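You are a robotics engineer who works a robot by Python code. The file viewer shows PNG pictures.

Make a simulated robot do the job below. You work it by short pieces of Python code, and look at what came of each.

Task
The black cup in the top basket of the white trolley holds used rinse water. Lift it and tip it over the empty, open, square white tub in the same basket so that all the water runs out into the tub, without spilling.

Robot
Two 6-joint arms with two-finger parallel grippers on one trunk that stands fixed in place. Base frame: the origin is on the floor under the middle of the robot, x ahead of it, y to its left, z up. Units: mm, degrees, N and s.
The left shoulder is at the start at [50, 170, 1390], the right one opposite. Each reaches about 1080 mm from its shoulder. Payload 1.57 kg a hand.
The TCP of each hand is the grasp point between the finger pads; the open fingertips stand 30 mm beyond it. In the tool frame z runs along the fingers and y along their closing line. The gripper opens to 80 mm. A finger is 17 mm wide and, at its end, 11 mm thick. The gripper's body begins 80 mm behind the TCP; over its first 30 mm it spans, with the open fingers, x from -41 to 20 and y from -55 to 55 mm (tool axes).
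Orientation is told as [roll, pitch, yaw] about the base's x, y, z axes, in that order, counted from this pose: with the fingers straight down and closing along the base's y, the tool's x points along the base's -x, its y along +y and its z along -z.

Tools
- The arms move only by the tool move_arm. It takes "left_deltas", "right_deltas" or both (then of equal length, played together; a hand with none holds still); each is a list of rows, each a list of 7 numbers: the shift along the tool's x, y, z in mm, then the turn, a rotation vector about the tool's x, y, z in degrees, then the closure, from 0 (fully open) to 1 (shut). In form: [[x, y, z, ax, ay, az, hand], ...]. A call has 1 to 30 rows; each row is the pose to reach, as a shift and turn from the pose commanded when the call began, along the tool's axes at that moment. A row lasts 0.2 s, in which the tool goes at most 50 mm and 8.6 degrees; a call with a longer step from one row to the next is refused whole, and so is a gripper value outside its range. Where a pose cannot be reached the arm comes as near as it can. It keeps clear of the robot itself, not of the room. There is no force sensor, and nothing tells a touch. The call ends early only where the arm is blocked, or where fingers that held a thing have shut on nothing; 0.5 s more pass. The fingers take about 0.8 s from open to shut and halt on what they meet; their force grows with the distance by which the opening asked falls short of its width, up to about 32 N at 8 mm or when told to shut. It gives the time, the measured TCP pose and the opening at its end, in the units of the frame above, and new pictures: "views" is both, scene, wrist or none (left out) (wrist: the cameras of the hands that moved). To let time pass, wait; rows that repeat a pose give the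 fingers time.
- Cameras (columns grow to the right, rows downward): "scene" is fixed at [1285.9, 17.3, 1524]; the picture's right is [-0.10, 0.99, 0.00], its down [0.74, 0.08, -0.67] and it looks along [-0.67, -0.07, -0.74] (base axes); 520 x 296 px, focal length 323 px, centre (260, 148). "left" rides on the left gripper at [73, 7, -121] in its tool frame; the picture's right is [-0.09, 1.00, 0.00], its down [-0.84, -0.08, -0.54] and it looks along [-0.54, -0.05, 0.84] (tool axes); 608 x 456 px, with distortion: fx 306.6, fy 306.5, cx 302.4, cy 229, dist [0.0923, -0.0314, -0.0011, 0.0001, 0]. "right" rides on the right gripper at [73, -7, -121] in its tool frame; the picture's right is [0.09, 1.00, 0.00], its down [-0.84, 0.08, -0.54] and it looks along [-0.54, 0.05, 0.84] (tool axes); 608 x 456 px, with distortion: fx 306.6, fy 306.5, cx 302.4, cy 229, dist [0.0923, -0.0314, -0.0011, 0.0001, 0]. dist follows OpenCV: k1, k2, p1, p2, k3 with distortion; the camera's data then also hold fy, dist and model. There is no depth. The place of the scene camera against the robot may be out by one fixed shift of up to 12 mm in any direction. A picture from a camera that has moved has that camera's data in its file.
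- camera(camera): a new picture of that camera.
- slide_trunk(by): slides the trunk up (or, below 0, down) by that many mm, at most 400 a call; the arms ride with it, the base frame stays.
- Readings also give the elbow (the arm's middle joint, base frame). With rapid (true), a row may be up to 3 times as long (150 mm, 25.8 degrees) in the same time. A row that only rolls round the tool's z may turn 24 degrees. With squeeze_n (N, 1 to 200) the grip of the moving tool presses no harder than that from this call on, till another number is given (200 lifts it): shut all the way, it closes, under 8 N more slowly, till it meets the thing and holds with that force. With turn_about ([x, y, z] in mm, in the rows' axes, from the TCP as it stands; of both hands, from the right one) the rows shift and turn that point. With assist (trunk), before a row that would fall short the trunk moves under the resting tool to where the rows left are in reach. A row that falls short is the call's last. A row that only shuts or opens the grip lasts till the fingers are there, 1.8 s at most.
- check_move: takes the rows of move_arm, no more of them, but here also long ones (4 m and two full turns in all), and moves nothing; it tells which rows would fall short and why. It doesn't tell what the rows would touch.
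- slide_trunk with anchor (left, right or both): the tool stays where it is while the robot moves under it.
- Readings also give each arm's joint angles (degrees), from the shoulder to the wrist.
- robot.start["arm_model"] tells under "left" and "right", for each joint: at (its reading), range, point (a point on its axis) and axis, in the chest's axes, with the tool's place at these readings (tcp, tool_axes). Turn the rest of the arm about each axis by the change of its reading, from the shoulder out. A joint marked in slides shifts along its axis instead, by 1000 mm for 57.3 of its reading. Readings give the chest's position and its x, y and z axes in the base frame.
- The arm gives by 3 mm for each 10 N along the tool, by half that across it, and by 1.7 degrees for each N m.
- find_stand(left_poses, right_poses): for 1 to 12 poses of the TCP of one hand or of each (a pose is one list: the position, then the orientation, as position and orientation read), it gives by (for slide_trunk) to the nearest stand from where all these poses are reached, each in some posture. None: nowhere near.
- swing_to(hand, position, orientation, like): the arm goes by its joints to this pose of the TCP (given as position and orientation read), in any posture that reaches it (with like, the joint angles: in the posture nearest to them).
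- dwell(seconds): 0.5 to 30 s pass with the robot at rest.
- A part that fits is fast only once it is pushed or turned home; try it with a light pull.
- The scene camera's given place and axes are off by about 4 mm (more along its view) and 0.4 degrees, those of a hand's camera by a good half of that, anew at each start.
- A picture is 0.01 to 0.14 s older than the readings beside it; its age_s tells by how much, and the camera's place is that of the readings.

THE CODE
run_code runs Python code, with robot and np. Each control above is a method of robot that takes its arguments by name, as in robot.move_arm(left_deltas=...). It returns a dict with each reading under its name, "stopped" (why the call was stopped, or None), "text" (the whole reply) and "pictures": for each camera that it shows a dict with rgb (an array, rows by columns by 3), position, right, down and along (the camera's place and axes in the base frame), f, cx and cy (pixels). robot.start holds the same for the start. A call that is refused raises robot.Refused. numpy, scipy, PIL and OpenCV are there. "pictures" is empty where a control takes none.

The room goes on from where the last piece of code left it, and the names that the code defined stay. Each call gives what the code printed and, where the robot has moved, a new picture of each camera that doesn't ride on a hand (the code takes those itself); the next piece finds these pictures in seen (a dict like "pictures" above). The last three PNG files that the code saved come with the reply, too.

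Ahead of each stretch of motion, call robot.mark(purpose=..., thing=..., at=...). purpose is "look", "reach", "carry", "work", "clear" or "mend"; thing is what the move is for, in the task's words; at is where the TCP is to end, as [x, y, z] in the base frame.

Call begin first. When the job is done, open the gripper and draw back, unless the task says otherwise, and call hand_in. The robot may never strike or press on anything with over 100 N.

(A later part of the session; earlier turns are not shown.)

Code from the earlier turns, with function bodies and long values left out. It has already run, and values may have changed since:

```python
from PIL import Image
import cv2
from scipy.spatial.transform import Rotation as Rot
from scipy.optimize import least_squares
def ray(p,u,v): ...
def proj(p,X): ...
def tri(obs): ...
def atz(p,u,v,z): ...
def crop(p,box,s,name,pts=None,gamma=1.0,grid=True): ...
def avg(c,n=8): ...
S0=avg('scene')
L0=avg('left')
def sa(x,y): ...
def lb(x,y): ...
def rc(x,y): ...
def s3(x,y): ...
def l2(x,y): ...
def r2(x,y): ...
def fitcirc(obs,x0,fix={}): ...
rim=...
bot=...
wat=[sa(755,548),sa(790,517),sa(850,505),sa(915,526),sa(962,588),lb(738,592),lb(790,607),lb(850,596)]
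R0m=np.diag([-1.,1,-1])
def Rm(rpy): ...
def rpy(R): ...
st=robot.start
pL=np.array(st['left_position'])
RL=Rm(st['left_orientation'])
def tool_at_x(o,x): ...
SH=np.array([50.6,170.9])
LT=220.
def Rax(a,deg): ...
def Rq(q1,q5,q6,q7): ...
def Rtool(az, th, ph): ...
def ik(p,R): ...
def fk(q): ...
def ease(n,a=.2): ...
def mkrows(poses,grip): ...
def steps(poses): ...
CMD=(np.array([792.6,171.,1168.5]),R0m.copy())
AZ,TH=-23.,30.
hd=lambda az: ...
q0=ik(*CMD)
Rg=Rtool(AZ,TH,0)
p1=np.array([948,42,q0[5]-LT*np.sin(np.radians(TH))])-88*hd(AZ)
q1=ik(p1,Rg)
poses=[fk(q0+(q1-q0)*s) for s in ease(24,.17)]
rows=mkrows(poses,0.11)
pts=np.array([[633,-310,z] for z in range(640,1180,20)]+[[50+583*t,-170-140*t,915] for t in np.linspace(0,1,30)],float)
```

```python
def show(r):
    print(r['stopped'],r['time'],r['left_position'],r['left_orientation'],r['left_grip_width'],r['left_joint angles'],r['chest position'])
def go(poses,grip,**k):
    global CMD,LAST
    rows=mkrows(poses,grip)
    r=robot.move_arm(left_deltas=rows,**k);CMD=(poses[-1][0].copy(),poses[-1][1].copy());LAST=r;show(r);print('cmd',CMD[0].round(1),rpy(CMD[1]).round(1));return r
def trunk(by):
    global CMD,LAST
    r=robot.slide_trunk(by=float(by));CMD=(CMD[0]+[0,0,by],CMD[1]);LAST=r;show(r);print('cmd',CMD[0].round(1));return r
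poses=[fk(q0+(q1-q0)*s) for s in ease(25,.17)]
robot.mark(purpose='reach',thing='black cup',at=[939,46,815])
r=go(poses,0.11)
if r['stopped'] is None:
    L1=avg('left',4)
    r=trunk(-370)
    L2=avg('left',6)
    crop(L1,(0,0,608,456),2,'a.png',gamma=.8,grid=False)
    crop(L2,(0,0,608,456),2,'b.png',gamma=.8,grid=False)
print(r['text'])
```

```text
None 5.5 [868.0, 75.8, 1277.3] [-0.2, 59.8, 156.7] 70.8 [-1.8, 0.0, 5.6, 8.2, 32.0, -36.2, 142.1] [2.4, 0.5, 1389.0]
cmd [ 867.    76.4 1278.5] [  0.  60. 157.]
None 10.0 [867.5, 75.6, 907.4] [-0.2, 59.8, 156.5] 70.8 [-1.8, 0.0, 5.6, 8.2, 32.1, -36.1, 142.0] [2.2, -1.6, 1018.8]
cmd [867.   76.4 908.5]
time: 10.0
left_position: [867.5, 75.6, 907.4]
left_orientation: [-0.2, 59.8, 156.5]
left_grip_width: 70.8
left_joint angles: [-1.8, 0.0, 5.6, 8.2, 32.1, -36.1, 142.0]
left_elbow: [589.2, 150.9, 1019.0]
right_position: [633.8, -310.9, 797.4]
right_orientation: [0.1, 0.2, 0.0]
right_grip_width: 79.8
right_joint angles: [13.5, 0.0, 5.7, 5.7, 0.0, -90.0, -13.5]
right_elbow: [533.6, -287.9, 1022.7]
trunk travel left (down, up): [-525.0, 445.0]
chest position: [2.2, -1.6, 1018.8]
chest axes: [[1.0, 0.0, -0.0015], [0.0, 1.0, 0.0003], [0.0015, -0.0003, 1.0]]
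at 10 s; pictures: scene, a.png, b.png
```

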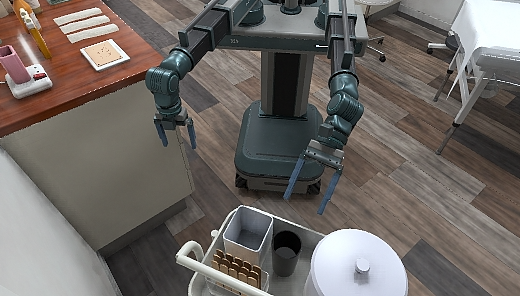

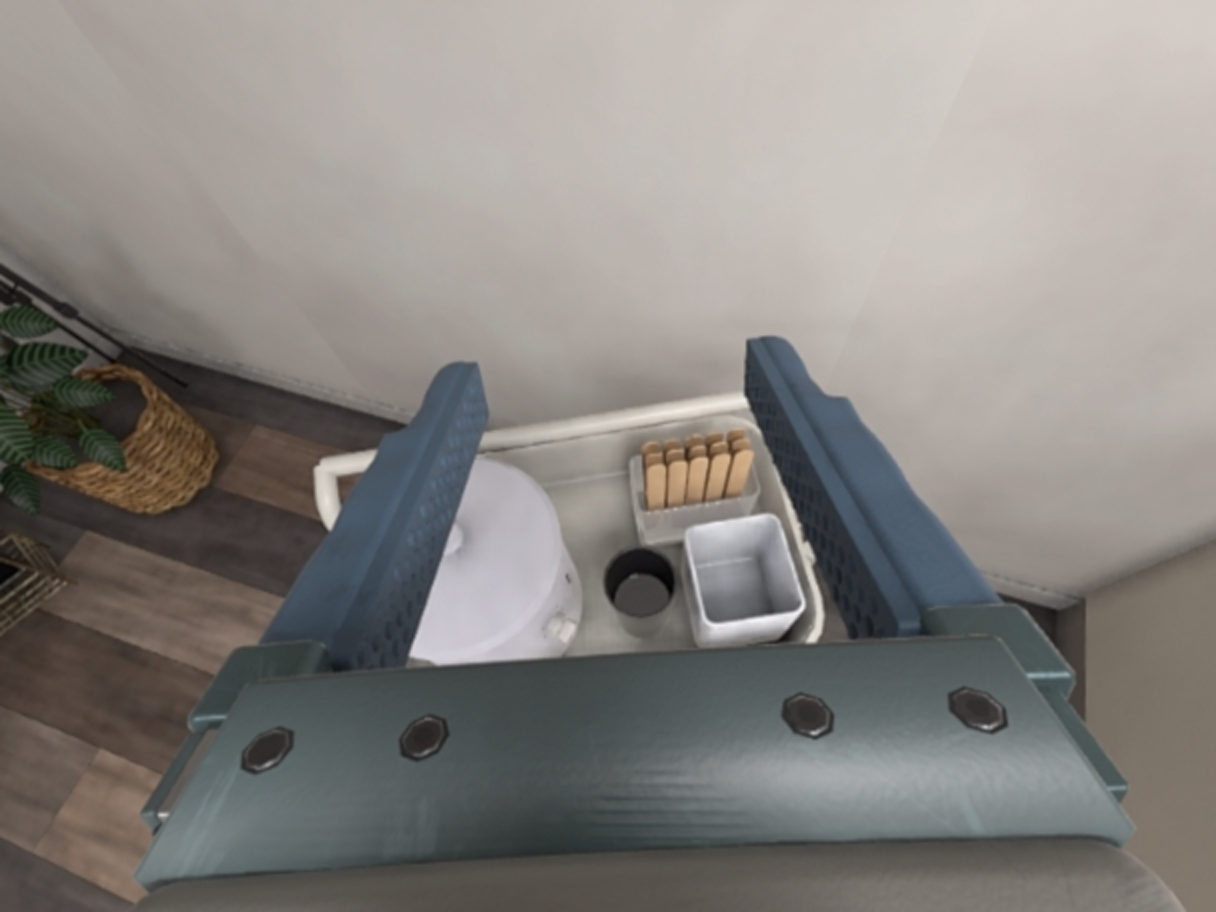

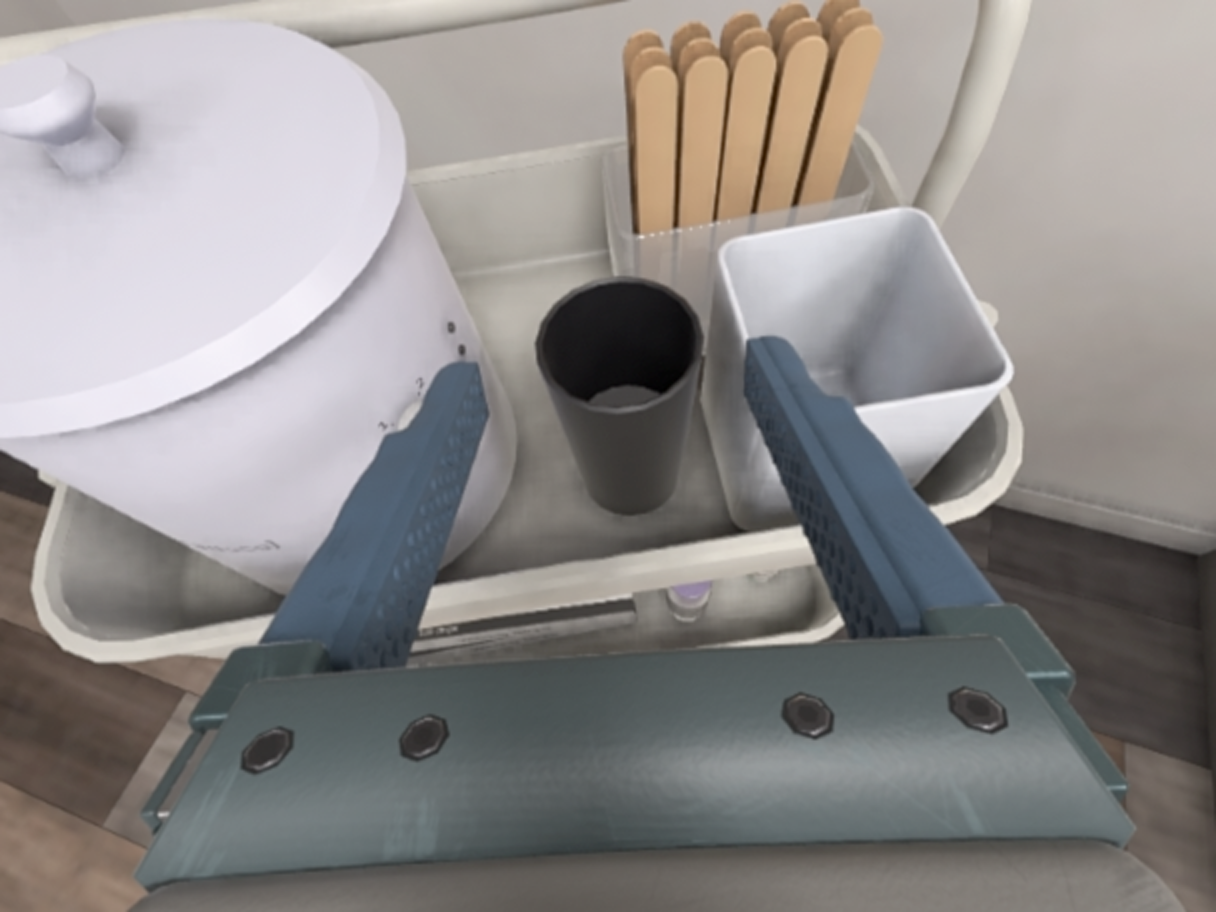

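```python
crop(L1,(260,200,420,335),8,'a.png',gamma=.7)
crop(L2,(250,90,520,290),5,'b.png',gamma=.7)
S2=avg('scene',4)
crop(S2,(200,100,380,296),6,'c.png',gamma=.7)
print(L1['position'],L2['position'])
```

```text
[ 801.8   97.4 1402.3] [ 801.1   96.5 1031.7]
at 10 s; pictures: a.png, b.png, c.png
```

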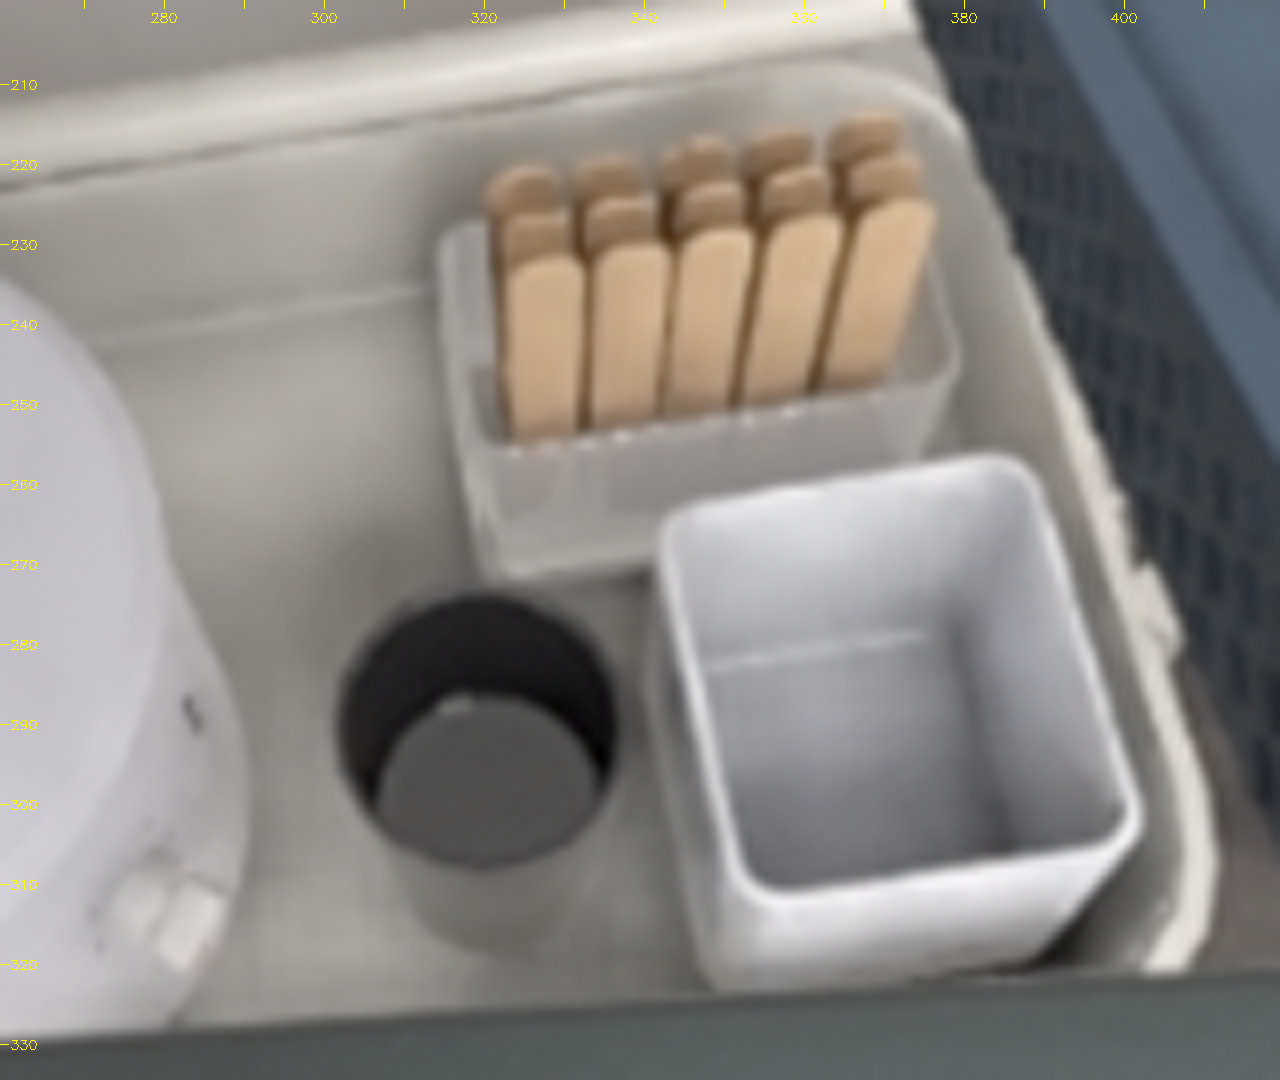

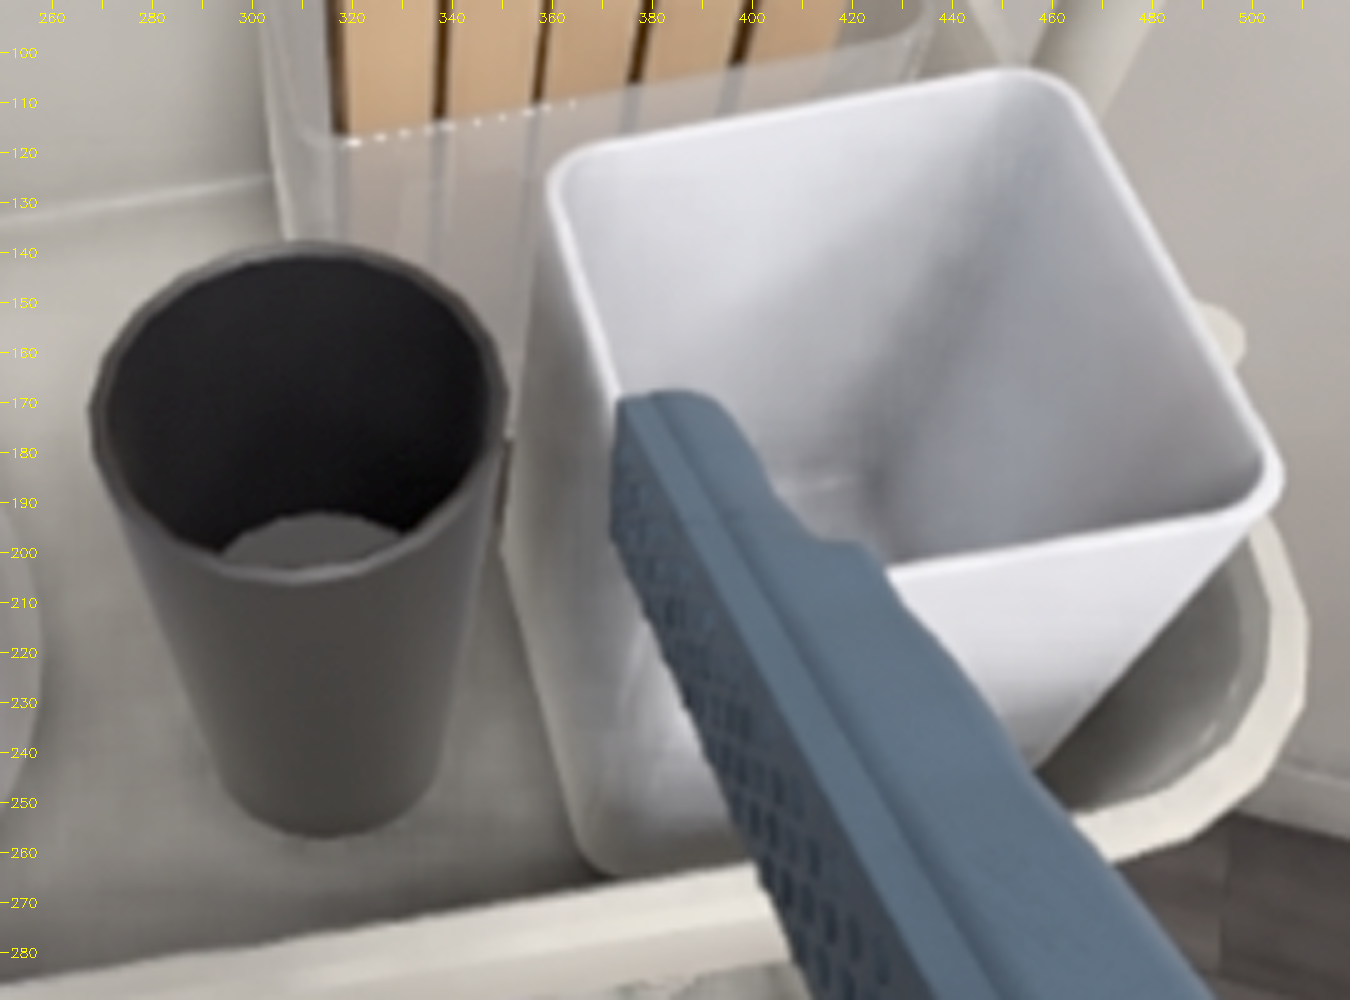

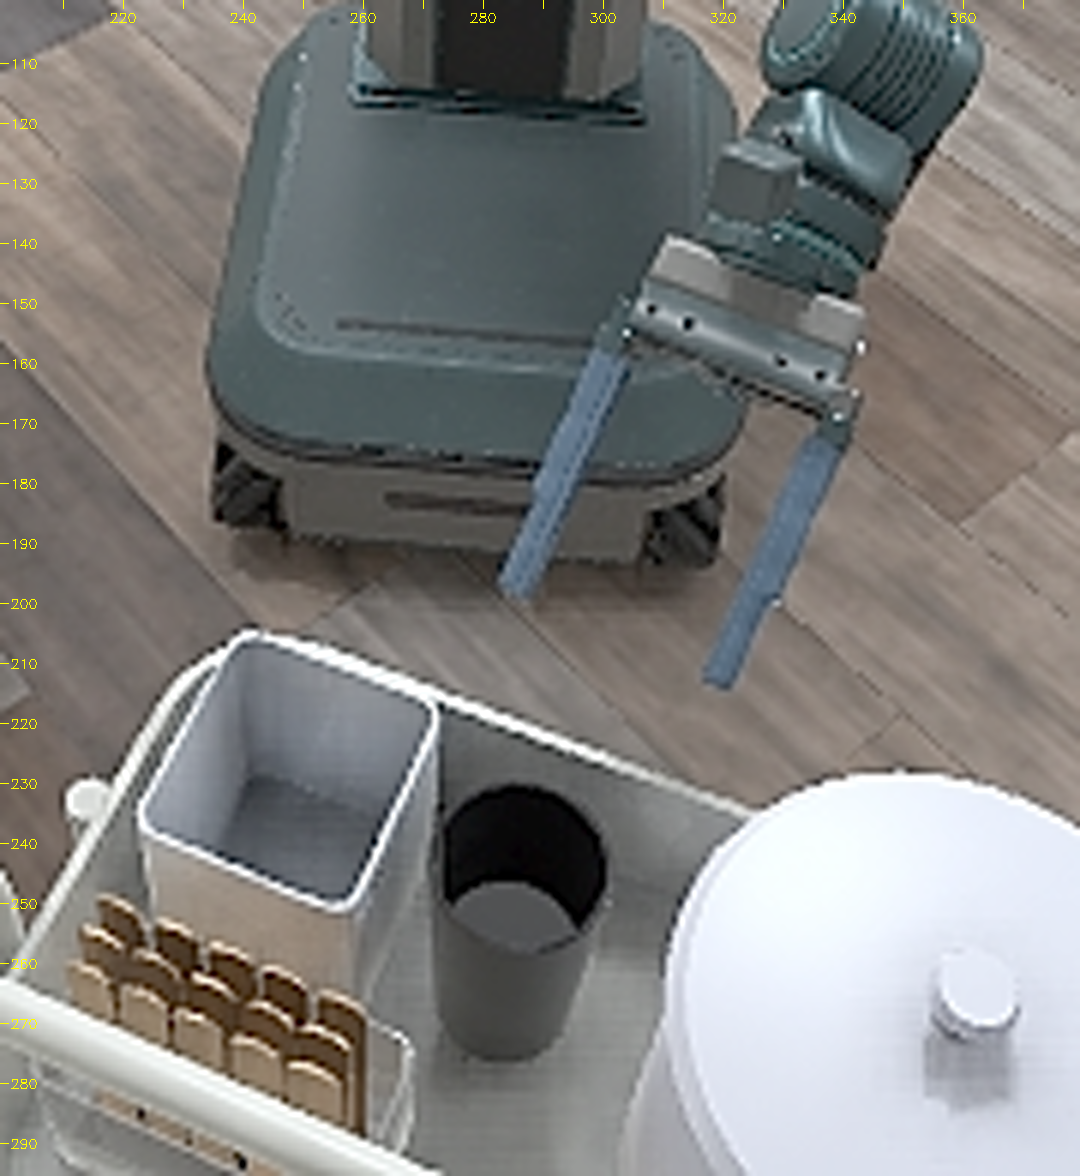

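```python
def a1(x,y): return (L1,260+x/8-.5,200+y/8-.5)
def b2(x,y): return (L2,250+x/5-.5,90+y/5-.5)
def f1(x,y): return (L1,x/2-.5,y/2-.5)
def f2(x,y): return (L2,x/2-.5,y/2-.5)
r1=[a1(335,725),a1(380,630),a1(480,586),a1(580,628),a1(622,725),a1(585,828),a1(485,875),a1(380,833)]
r2_=[b2(89,410),b2(105,355),b2(165,285),b2(250,246),b2(320,240),b2(400,258),b2(475,315),b2(508,400),b2(485,480),b2(410,556),b2(300,585),b2(200,570),b2(125,510)]
print('rim L1+L2',fitcirc(r1+r2_,[948,44,832,32]))
for z in [826,830,834]:
    print(z,[fitcirc(o,[948,44,832,32],{'z':z})[0] for o in (r1,r2_,rim[:9],rim[9:15])])
bt=[b2(222,770),b2(255,815),b2(320,838),b2(385,822),b2(428,770)]
print('bot',fitcirc(bt+bot,[948,44,707,28]), fitcirc(bt,[948,44,707,28],{'z':707}))
print('water',fitcirc(wat+[b2(225,550),b2(270,520),b2(320,512),b2(400,535),a1(380,780),a1(420,715),a1(490,693),a1(560,720),a1(598,780)],[948,44,760,28]))
print('c',tri([a1(670,518),b2(562,160)]),'d',tri([a1(1020,465),b2(1055,80)]),'a',tri([a1(1130,832),b2(1268,500)]))
U=np.array([np.sin(np.radians(17.3)),np.cos(np.radians(17.3)),0]);V=np.array([U[1],-U[0],0])
uv=lambda X:(round(float((X-[948,42,0])@U),1),round(float((X-[948,42,0])@V),1))
for z in [830,833,836]:
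    print(z,'wall+u',[uv(atz(*o,z)) for o in (b2(549,200),b2(611,395),a1(660,550),a1(728,870))],'wall-u',[uv(atz(*o,z)) for o in (b2(1085,105),b2(1272,445),a1(1045,495),a1(1138,790))],
      'front',[uv(atz(*o,z)) for o in (b2(900,579),b2(1220,523),a1(800,902),a1(1090,855))],'back',[uv(atz(*o,z)) for o in (b2(600,142),b2(990,68),a1(700,502),a1(980,454))])
for z in [780,790,800]:
    print(z,'basket in',[uv(atz(*o,z)) for o in (b2(10,980),b2(740,862),lb(400,180),lb(1000,320))],'out',[uv(atz(*o,z)) for o in (f2(430,608),f2(800,541))])
print('basket corner',tri([f2(1022,440),a1(1215,860)]))
print('dial',tri([a1(180,965),(L0,283,185),rc(860,535)]),[uv(atz(*o,828)) for o in (a1(225,895),a1(180,965),(L0,275.3,193))])
print('stick',tri([f2(655,68),a1(545,258)]),tri([f2(865,27),a1(905,202)]))
print('lid',fitcirc([f2(406,150),f2(370,260),f2(270,350),f2(130,412),f2(10,436),f1(561,540),f1(530,480),f1(530,620),f1(470,657)],[1025,178,900,90]))
```

```text
rim L1+L2 (array([953.2,  38.4, 823.5,  35.1]), array([ 1.5,  0.3,  0.1, -1.8, -3.1, -2.2, -0.3,  0.7, -1. , -1. , -0.3,
        0.5,  0.7,  0.9,  1. ,  1.5,  1.3,  1.7,  0.8,  0.2, -1.4]))
826 [array([953.5,  40.4, 826. ,  34.3]), array([950.7,  38. , 826. ,  35. ]), array([944.5,  43.7, 826. ,  33.9]), array([951.4,  39.5, 826. ,  34.6])]
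830 [array([952.5,  40.8, 830. ,  34.1]), array([947.8,  39.1, 830. ,  34.4]), array([946.5,  43.5, 830. ,  33.7]), array([949.5,  40.7, 830. ,  34.3])]
834 [array([951.4,  41.2, 834. ,  33.8]), array([944.9,  40.3, 834. ,  33.7]), array([948.4,  43.4, 834. ,  33.5]), array([947.5,  41.9, 834. ,  34. ])]
bot (array([948.7,  41.2, 704.8,  26.7]), array([-1.6, -1.2, -0.4,  0.1, -0.2,  0.2, -0.3, -0.7,  0.9,  2. , -0.2,
        0.7,  0.7, -0. , -0.1])) (array([946.6,  41.1, 707. ,  25.3]), array([ 0.1, -0.1, -0. ,  0.2, -0.1]))
water (array([948.4,  41.9, 750.1,  32.9]), array([-1.7,  0.3,  1.3,  1.4, -0.7,  0.6,  0.1, -0.9, -2.9, -0.5,  0.1,
        0. , -0.8,  2.4,  2.7,  0.8, -2.2]))
c (array([978.9, -27.4, 822.2]), [1.5, 1.5]) d (array([ 951.8, -110.4,  820.5]), [1.8, 1.8]) a (array([865.5, -82. , 820.7]), [1.0, 1.0])
830 wall+u [(-51.9, 33.7), (-52.3, -8.8), (-50.7, 40.2), (-50.0, -37.3)] wall-u [(-141.3, 32.0), (-141.2, -38.9), (-144.1, 38.2), (-144.5, -34.1)] front [(-84.1, -50.2), (-129.3, -50.1), (-64.2, -46.7), (-129.8, -46.5)] back [(-63.3, 44.4), (-130.0, 44.1), (-62.9, 50.6), (-131.9, 51.0)]
833 wall+u [(-51.1, 30.8), (-51.4, -10.9), (-50.4, 39.2), (-49.6, -38.0)] wall-u [(-139.0, 29.2), (-139.1, -40.6), (-143.3, 37.1), (-143.6, -34.8)] front [(-82.8, -51.8), (-127.2, -51.7), (-63.8, -47.4), (-129.2, -47.1)] back [(-62.2, 41.5), (-127.8, 41.2), (-62.5, 49.5), (-131.2, 50.0)]
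836 wall+u [(-50.1, 28.0), (-50.5, -13.1), (-50.1, 38.1), (-49.3, -38.6)] wall-u [(-136.8, 26.4), (-136.8, -42.3), (-142.5, 36.1), (-142.9, -35.3)] front [(-81.4, -53.4), (-125.2, -53.3), (-63.4, -47.9), (-128.4, -47.7)] back [(-61.1, 38.4), (-125.8, 38.2), (-62.1, 48.5), (-130.5, 48.9)]
780 basket in [(61.4, -71.2), (-64.1, -72.1), (-92.8, -73.7), (48.1, -71.1)] out [(93.2, -81.0), (-63.6, -79.3)]
790 basket in [(59.3, -74.6), (-61.2, -75.4), (-89.8, -77.3), (48.4, -74.8)] out [(89.9, -84.0), (-60.7, -82.4)]
800 basket in [(57.2, -77.9), (-58.4, -78.8), (-86.8, -80.9), (48.7, -78.3)] out [(86.5, -86.9), (-57.9, -85.4)]
basket corner (array([ 855.9, -114.5,  762.6]), [2.3, 2.3])
dial (array([934.4, 126. , 821. ]), [2.4, 2.4, 0.5]) [(64.9, -23.8), (76.9, -37.5), (64.0, -25.9)]
stick (array([1036. ,  -22.9,  870.5]), [1.2, 1.2]) (array([1008.7, -104.8,  871.1]), [0.7, 0.7])
lid (array([1030. ,  173.4,  894.4,   88.4]), array([ 2.2,  1.1, -0.6, -1.3,  0.5, -1.3, -0.8, -1. ,  1.3]))
at 10 s; pictures: none, as the robot has not moved
```

```python
def adj(p,e):
    q=dict(p);B=np.stack([p['right'],p['down'],p['along']],1)
    q['position']=np.array(p['position'])+B@e[:3];B2=B@Rot.from_rotvec(np.radians(e[3:])).as_matrix()
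    q['right'],q['down'],q['along']=B2.T;return q
def sc(x,y): return (S0,200+x/6-.5,100+y/6-.5)
tubobs={'+u':[b2(549,200),b2(611,395),a1(660,550),a1(728,870),sa(728,250),sa(603,530),lb(527,440),lb(523,570)],
 '-u':[b2(1085,105),b2(1272,445),a1(1045,495),a1(1138,790),sa(385,110),sa(234,375),lb(86,360),lb(104,650)],
 '-v':[b2(900,579),b2(1220,523),a1(800,902),a1(1090,855),lb(150,313),lb(470,377)],
 '+v':[b2(600,142),b2(990,68),a1(700,502),a1(980,454),sa(262,437),sa(540,557),lb(160,700),lb(400,744)]}
pT=np.array(LAST['left_position']);RT=Rm(LAST['left_orientation'])
def res(x):
    cup=x[:6];tub=x[6:11];eh=x[11:17];es=x[17:23];en=x[23:41].reshape(3,6)
    C={id(S0):adj(S0,es),id(L0):adj(L0,eh+en[0]),id(L1):adj(L1,eh+en[1]),id(L2):adj(L2,eh+en[2])}
    out=[]
    def hit(o,z):
        a,d=ray(C[id(o[0])],o[1],o[2]);t=(z-a[2])/d[2];return a+d*t,t/310*.5
    for o in r1+r2_+rim[:15]:
        X,s=hit(o,cup[2]);out.append((np.hypot(*(X[:2]-cup[:2]))-cup[3])/s)
    for o in bt+bot:
        X,s=hit(o,cup[4]);out.append((np.hypot(*(X[:2]-cup[:2]))-cup[5])/s)
    a=np.radians(tub[3]);u=np.array([np.sin(a),np.cos(a)]);v=np.array([u[1],-u[0]])
    for k,n in [('+u',u),('-u',-u),('+v',v),('-v',-v)]:
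        for o in tubobs[k]:
            X,s=hit(o,tub[2]);out.append(((X[:2]-tub[:2])@n-tub[4])/s)
    for y,o in [(41,sc(513,598)),(-41,sc(716,687))]:
        out+=list((proj(C[id(S0)],pT+RT@[-7,y,30])[0]-o[1:])/1.)
    out+=list(eh/[2.5,2.5,3,.3,.3,.3])+list(es/[7,7,8,.4,.4,.4])+list((en/[.7,.7,.7,.15,.15,.15]).ravel())
    return np.array(out)
x0=np.r_[948,41,830,34,707,26,915,-50,830,17.3,47,np.zeros(30)]
s=least_squares(res,x0,diff_step=None,x_scale=1.,jac='3-point')
np.set_printoptions(suppress=True,precision=2)
print('cup',s.x[:6],'tub',s.x[6:11]);print(s.x[11:17],s.x[17:23]);print(s.x[23:].reshape(3,6));print(np.sqrt(np.mean(s.fun**2)))
print(np.sqrt(np.diag(np.linalg.inv(s.jac.T@s.jac)))[:11])
cup=s.x[:6];tub=s.x[6:11];EH=s.x[11:17];ES=s.x[17:23]
a=np.radians(tub[3]);U=np.array([np.sin(a),np.cos(a),0]);V=np.array([U[1],-U[0],0])
print('wall dist',(cup[:2]-tub[:2])@U[:2]-tub[4],'v',(cup[:2]-tub[:2])@V[:2])
Sa=adj(S0,ES);L2a=adj(L2,EH+s.x[35:41]);L0a=adj(L0,EH+s.x[23:29]);L1a=adj(L1,EH+s.x[29:35])
uv=lambda X:(round(float((X[:2]-cup[:2])@U[:2]),1),round(float((X[:2]-cup[:2])@V[:2]),1))
for z in [770,780,790]:
    print(z,[uv(atz(L2a,*o[1:],z)) for o in (b2(10,980),b2(740,862),f2(430,608),f2(800,541))],[uv(atz(Sa,*o[1:],z)) for o in (sa(800,240),sa(1200,390))])
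print('dial',tri([(L1a,*a1(225,895)[1:]),(L0a,275.3,193),rc(820,565)]),tri([(L1a,*a1(180,965)[1:]),(L0a,283,185),rc(860,535)]))
```

```text
cup [951.64  39.07 824.4   34.98 692.06  26.76] tub [920.9  -54.74 821.98  17.23  48.16]
[-4.14 -1.66 -0.65 -0.28  0.52 -0.23] [-4.67  6.34 -4.41 -0.01 -0.1  -0.32]
[[-0.12 -0.12 -0.08  0.22 -0.07 -0.01]
 [ 0.04 -0.01  0.11 -0.01 -0.   -0.01]
 [-0.24 -0.   -0.07 -0.28  0.2  -0.03]]
1.0312503143543563
[1.07 0.89 1.84 0.22 2.98 0.5  1.17 1.12 1.98 0.33 0.27]
wall dist 50.55531514978583 v 1.5746594011149815
770 [(66.2, -73.2), (-64.8, -74.0), (99.3, -83.5), (-64.3, -81.5)] [(-45.9, -81.8), (62.7, -82.3)]
780 [(64.3, -76.5), (-61.8, -77.2), (96.1, -86.4), (-61.3, -84.5)] [(-44.2, -76.3), (62.8, -76.8)]
790 [(62.3, -79.8), (-58.8, -80.4), (92.8, -89.2), (-58.4, -87.4)] [(-42.6, -70.7), (62.9, -71.3)]
dial (array([941.9, 110.2, 829.6]), [0.2, 1.5, 1.3]) (array([932.7, 125.2, 821.9]), [1.7, 2.1, 0.5])
at 10 s; pictures: none, as the robot has not moved
```

```python
print(RT.T@(L2['position']-pT),RT.T@L2['right'],RT.T@L2['down'],RT.T@L2['along'])
np.set_printoptions(precision=4)
print(RT.T@np.stack([L2['right'],L2['down'],L2['along']],1));print(RL.T@np.stack([L0['right'],L0['down'],L0['along']],1))
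np.set_printoptions(precision=2)
crop(L2,(100,160,280,350),6,'a.png',gamma=.6)
crop(L2,(350,150,530,340),6,'b.png',gamma=.6)
crop(L0,(350,150,530,340),6,'c.png',gamma=.6)
```

```text
[  72.61    6.88 -122.38] [-0.09  1.    0.01] [-0.84 -0.07 -0.54] [-0.54 -0.05  0.84]
[[-0.0927 -0.8384 -0.5372]
 [ 0.9957 -0.0749 -0.0548]
 [ 0.0056 -0.5399  0.8417]]
[[-0.0926 -0.8369 -0.5395]
 [ 0.9957 -0.0776 -0.0507]
 [ 0.0005 -0.5419  0.8404]]
at 10 s; pictures: a.png, b.png, c.png
```

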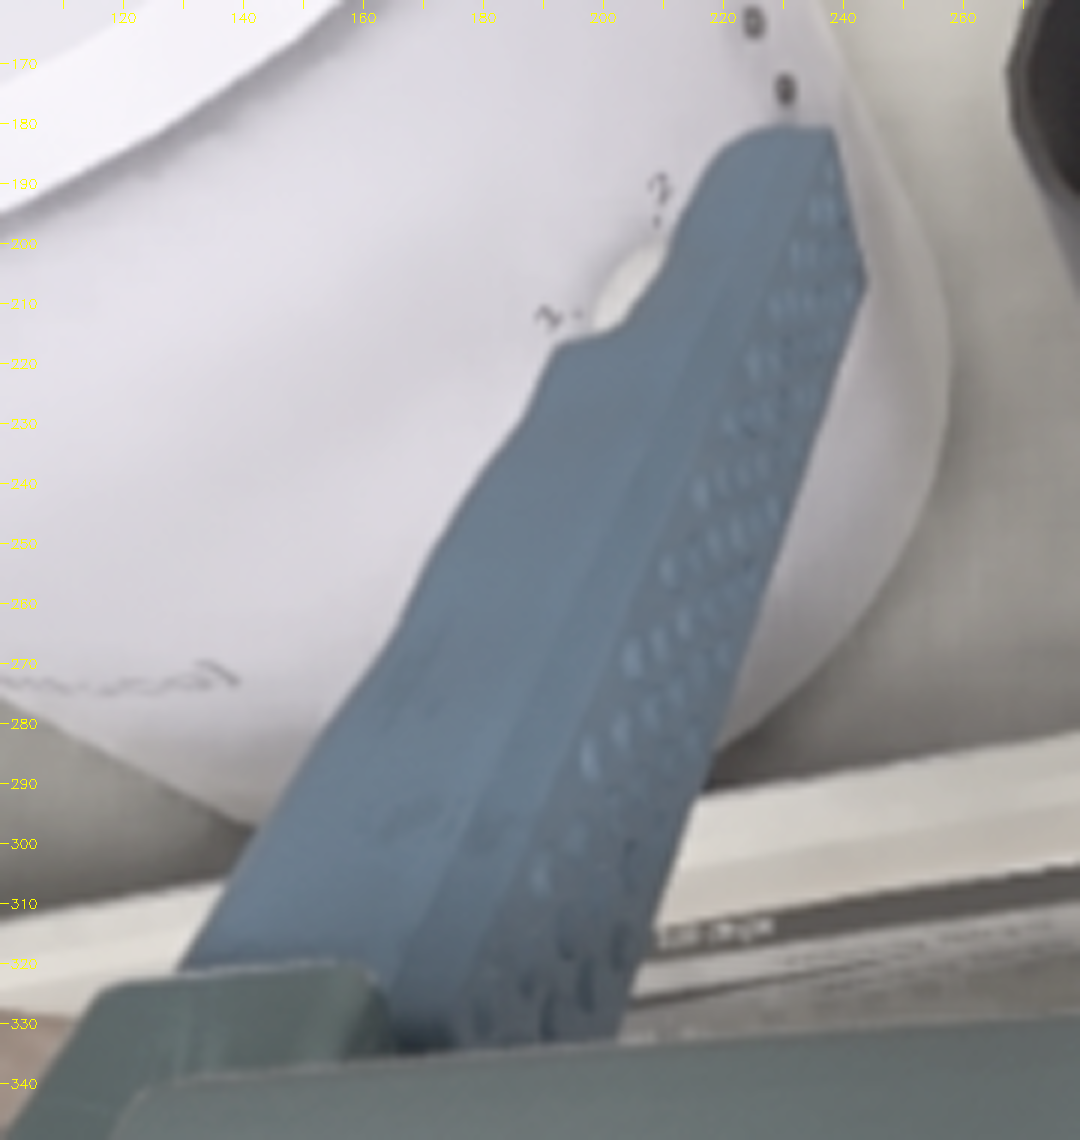

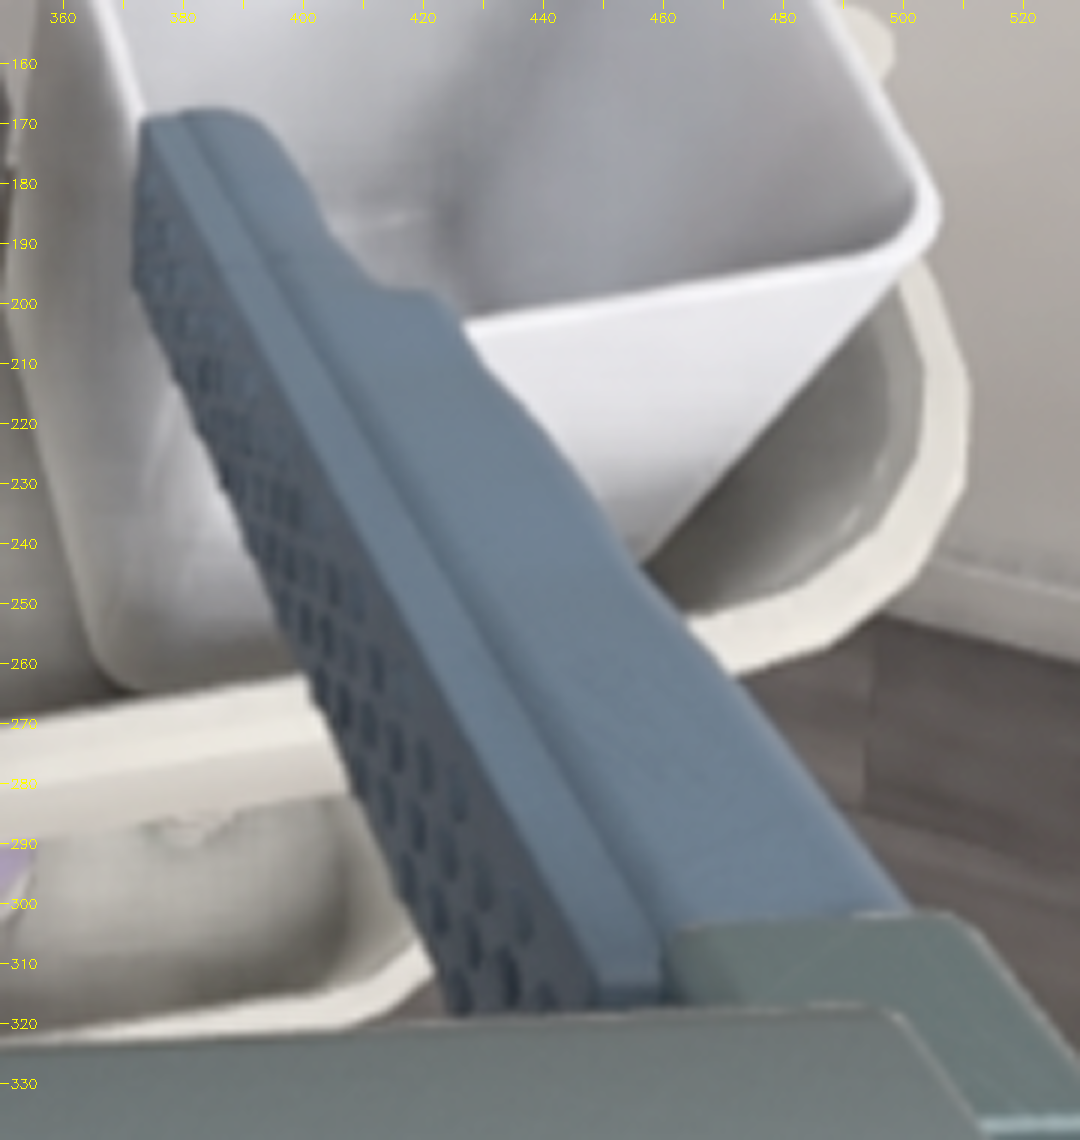

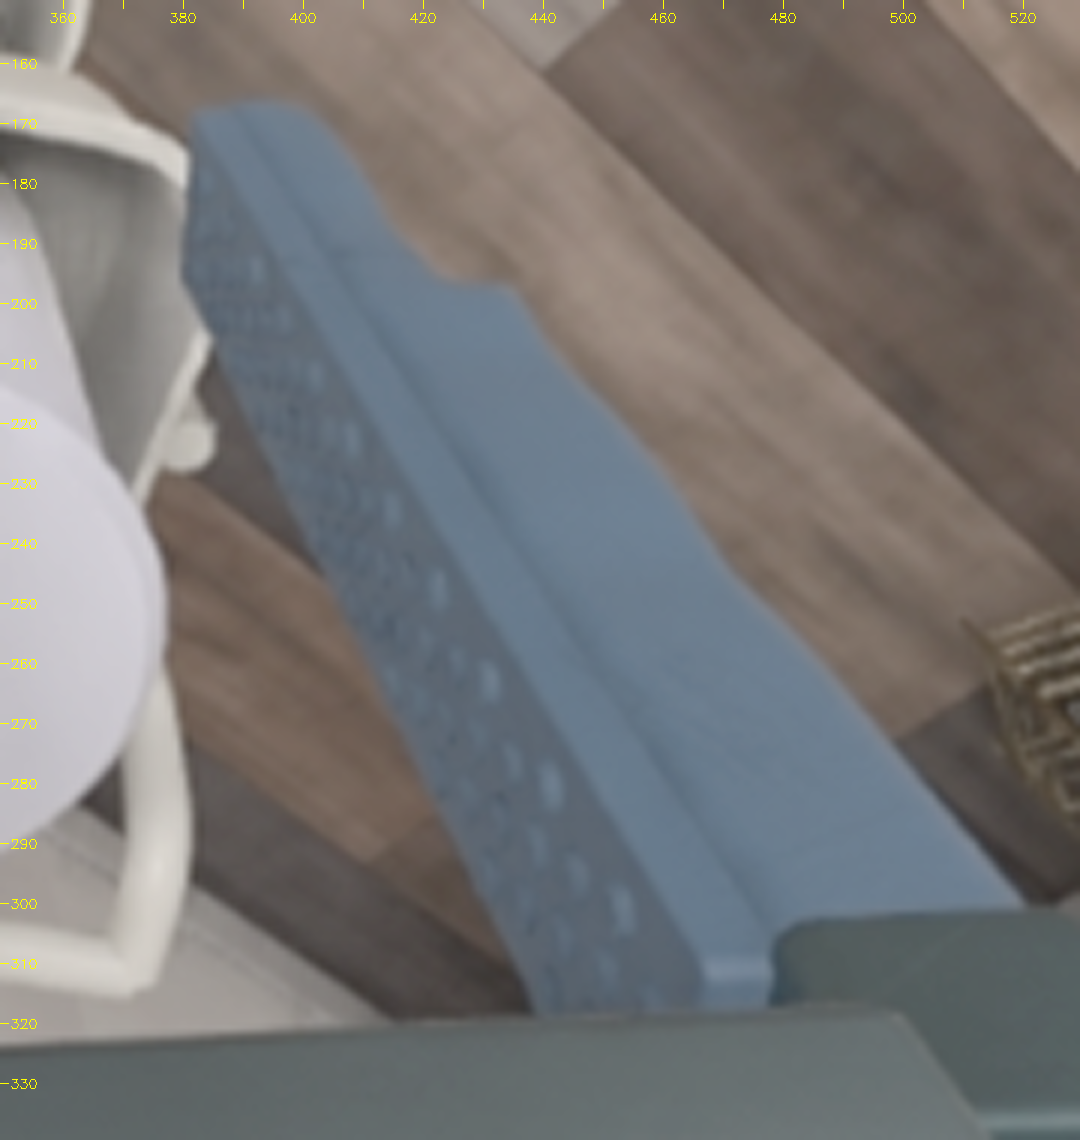

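```python
Bm=(RT.T@np.stack([L2['right'],L2['down'],L2['along']],1)+RL.T@np.stack([L0['right'],L0['down'],L0['along']],1))/2
u_,_,v_=np.linalg.svd(Bm);Bm=u_@v_;cm=np.array([72.7,6.7,-121.4])
def campose(p,pos,R):
    q=dict(p);q['position']=pos+R@cm;q['right'],q['down'],q['along']=(R@Bm).T;return q
NOM={id(L0):(np.array([793,171.2,1168.5]),R0m),id(L1):(np.array([867.5,76,1277.8]),Rg),id(L2):(np.array([867.3,75.7,907.6]),Rg)}
for L in (L0,L1,L2):
    q=campose(L,*NOM[id(L)]);print(q['position']-L['position'],np.degrees(np.cross(q['along'],L['along'])),np.degrees(np.cross(q['right'],L['right'])))
fa=lambda x,y:(100+x/6-.5,160+y/6-.5);fb=lambda x,y:(350+x/6-.5,150+y/6-.5);fo=lambda x,y:(60+x/6-.5,160+y/6-.5)
FO=[(0,-35.5,fa(831,129)),(0,35.5,fb(141,120)),(1,-35.5,fa(867,285)),(1,35.5,fb(132,285)),
    (0,-40,lb(702,500)[1:]),(0,40,fb(191,112)),(1,-40,lb(751,685)[1:]),(1,40,fb(181,275)),
    (2,-40,fo(592,1022)),(2,40,fb(704,966)),(2,35.5,fb(598,983))]
EXTRA=[]
def res2(x,pics):
    cup=x[:6];tub=x[6:11];eh=x[11:17];es=x[17:23];fp=x[23:27];en=x[27:].reshape(-1,6)
    C={id(S0):adj(S0,es)}
    for L,e in zip(pics,en): C[id(L)]=adj(campose(L,*NOM[id(L)]),eh+e)
    out=[]
    def hit(o,z):
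        a,d=ray(C[id(o[0])],o[1],o[2]);t=(z-a[2])/d[2];return a+d*t,t/310*.5
    for o in r1+r2_+rim[:15]+EXTRA:
        X,s=hit(o,cup[2]);out.append((np.hypot(*(X[:2]-cup[:2]))-cup[3])/s)
    for o in bt+bot:
        X,s=hit(o,cup[4]);out.append((np.hypot(*(X[:2]-cup[:2]))-cup[5])/s)
    a=np.radians(tub[3]);u=np.array([np.sin(a),np.cos(a)]);v=np.array([u[1],-u[0]])
    for k,n in [('+u',u),('-u',-u),('+v',v),('-v',-v)]:
        for o in tubobs[k]:
            X,s=hit(o,tub[2]);out.append(((X[:2]-tub[:2])@n-tub[4])/s)
    p_,R_=NOM[id(L2)]
    for y,o in [(41,sc(513,598)),(-41,sc(716,687))]:
        out+=list((proj(C[id(S0)],p_+R_@[-7,y,30])[0]-o[1:])/1.)
    Ct=adj(campose(L0,np.zeros(3),np.eye(3)),eh)
    for k,y,px in FO:
        X=[[fp[0],y,fp[1]],[-fp[0],y,fp[1]],[fp[2],y,fp[3]]][k]
        out+=list((proj(Ct,np.array(X))[0]-px)/.6)
    out+=list((fp-[8.3,30,8.3,-60])/[.6,.7,1,20])
    out+=list(eh/[2.5,2.5,3,.3,.3,.3])+list(es/[7,7,8,.4,.4,.4])+list((en/[.5,.5,.5,.1,.1,.1]).ravel())
    return np.array(out)
x0=np.r_[cup,tub,np.zeros(12),8.3,30,8.3,-60,np.zeros(18)]
s=least_squares(res2,x0,jac='3-point',args=([L0,L1,L2],))
def rep(s):
    global cup,tub,EH,ES,U,V
    print('cup',s.x[:6],'tub',s.x[6:11]);print(s.x[11:17],s.x[17:23],s.x[23:27]);print(s.x[27:].reshape(-1,6));print(np.sqrt(np.mean(s.fun**2)))
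    print(np.sqrt(np.diag(np.linalg.inv(s.jac.T@s.jac)))[:11])
    cup=s.x[:6];tub=s.x[6:11];EH=s.x[11:17];ES=s.x[17:23]
    a=np.radians(tub[3]);U=np.array([np.sin(a),np.cos(a),0]);V=np.array([U[1],-U[0],0])
    print('wall dist',(cup[:2]-tub[:2])@U[:2]-tub[4],'v',(cup[:2]-tub[:2])@V[:2])
rep(s)
Ct=adj(campose(L0,np.zeros(3),np.eye(3)),EH)
for px in [fb(200,107),fb(262,122),fb(300,175),fb(335,238),fb(380,284),fb(435,292),fb(490,372),fb(570,465),fb(660,588),fb(735,680),fb(912,908)]:
    a,d=ray(Ct,*px);print([(a+d*(x-a[0])/d[0]).round(1) for x in (8.3,7)])
L2a=adj(campose(L2,*NOM[id(L2)]),EH);L1a=adj(campose(L1,*NOM[id(L1)]),EH);Sa=adj(S0,ES)
print('tub foot',[uv(atz(L2a,*o[1:],cup[4])) for o in (b2(505,570),b2(573,830))],[uv(atz(L1a,*o[1:],cup[4])) for o in (a1(650,740),a1(695,940))])
for z in [770,780,790]:
    print(z,[uv(atz(L2a,*o[1:],z)) for o in (b2(10,980),b2(740,862),f2(430,608),f2(800,541))],[uv(atz(Sa,*o[1:],z)) for o in (sa(800,240),sa(1200,390),sa(810,213))])
```

```text
[-1.   0.8 -1.3] [0.1  0.02 0.06] [ 0.14 -0.01  0.  ]
[-0.24 -0.69 -0.84] [-0.02  0.23 -0.05] [-0.02  0.03 -0.23]
[ 0.26 -0.09 -0.44] [0.09 0.08 0.03] [ 0.16 -0.06 -0.22]
cup [951.89  38.78 823.17  35.07 691.87  26.71] tub [921.08 -54.9  821.08  17.29  48.19]
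[-3.    0.44  0.03 -0.23  0.51 -0.05] [-4.85  7.49 -4.53  0.04 -0.1  -0.3 ] [  7.99  30.35   8.5  -66.43]
[[-0.3  -0.37 -0.11  0.21 -0.13 -0.  ]
 [ 0.01  0.09 -0.   -0.05 -0.    0.  ]
 [-0.45 -0.27 -0.04 -0.12  0.04 -0.03]]
1.0315313779804907
[0.84 0.6  1.31 0.2  2.61 0.49 0.8  0.87 1.38 0.26 0.24]
wall dist 50.41477888133756 v 1.5648043130313503
[array([ 8.3, 40.7, 31. ]), array([ 7. , 41.4, 34. ])]
[array([ 8.3, 44.9, 26.5]), array([ 7. , 45.7, 29.5])]
[array([ 8.3, 45.1, 15.5]), array([ 7. , 46. , 18.3])]
[array([ 8.3, 44.7,  4.1]), array([ 7. , 45.5,  6.6])]
[array([ 8.3, 45.7, -3.6]), array([ 7. , 46.5, -1.2])]
[array([ 8.3, 48.8, -5.4]), array([ 7. , 49.7, -3.1])]
[array([  8.3,  48.7, -16.7]), array([  7. ,  49.6, -14.6])]
[array([  8.3,  49.3, -28. ]), array([  7. ,  50.3, -26.1])]
[array([  8.3,  49.3, -40.2]), array([  7. ,  50.2, -38.6])]
[array([  8.3,  49.6, -48. ]), array([  7. ,  50.5, -46.5])]
[array([  8.3,  49.8, -63.4]), array([  7. ,  50.7, -62.2])]
tub foot [(-53.2, 38.7), (-53.3, -33.9)] [(-51.3, 25.4), (-52.0, -31.8)]
770 [(65.4, -73.6), (-64.9, -73.8), (98.3, -83.8), (-64.4, -81.3)] [(-45.7, -81.4), (62.7, -82.0), (-46.2, -89.9)]
780 [(63.4, -76.8), (-61.8, -77.2), (95.0, -86.8), (-61.4, -84.5)] [(-44.1, -75.9), (62.8, -76.4), (-44.6, -84.3)]
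790 [(61.5, -80.2), (-58.9, -80.5), (91.7, -89.7), (-58.4, -87.5)] [(-42.5, -70.3), (63.1, -70.9), (-43.0, -78.7)]
at 10 s; pictures: none, as the robot has not moved
```

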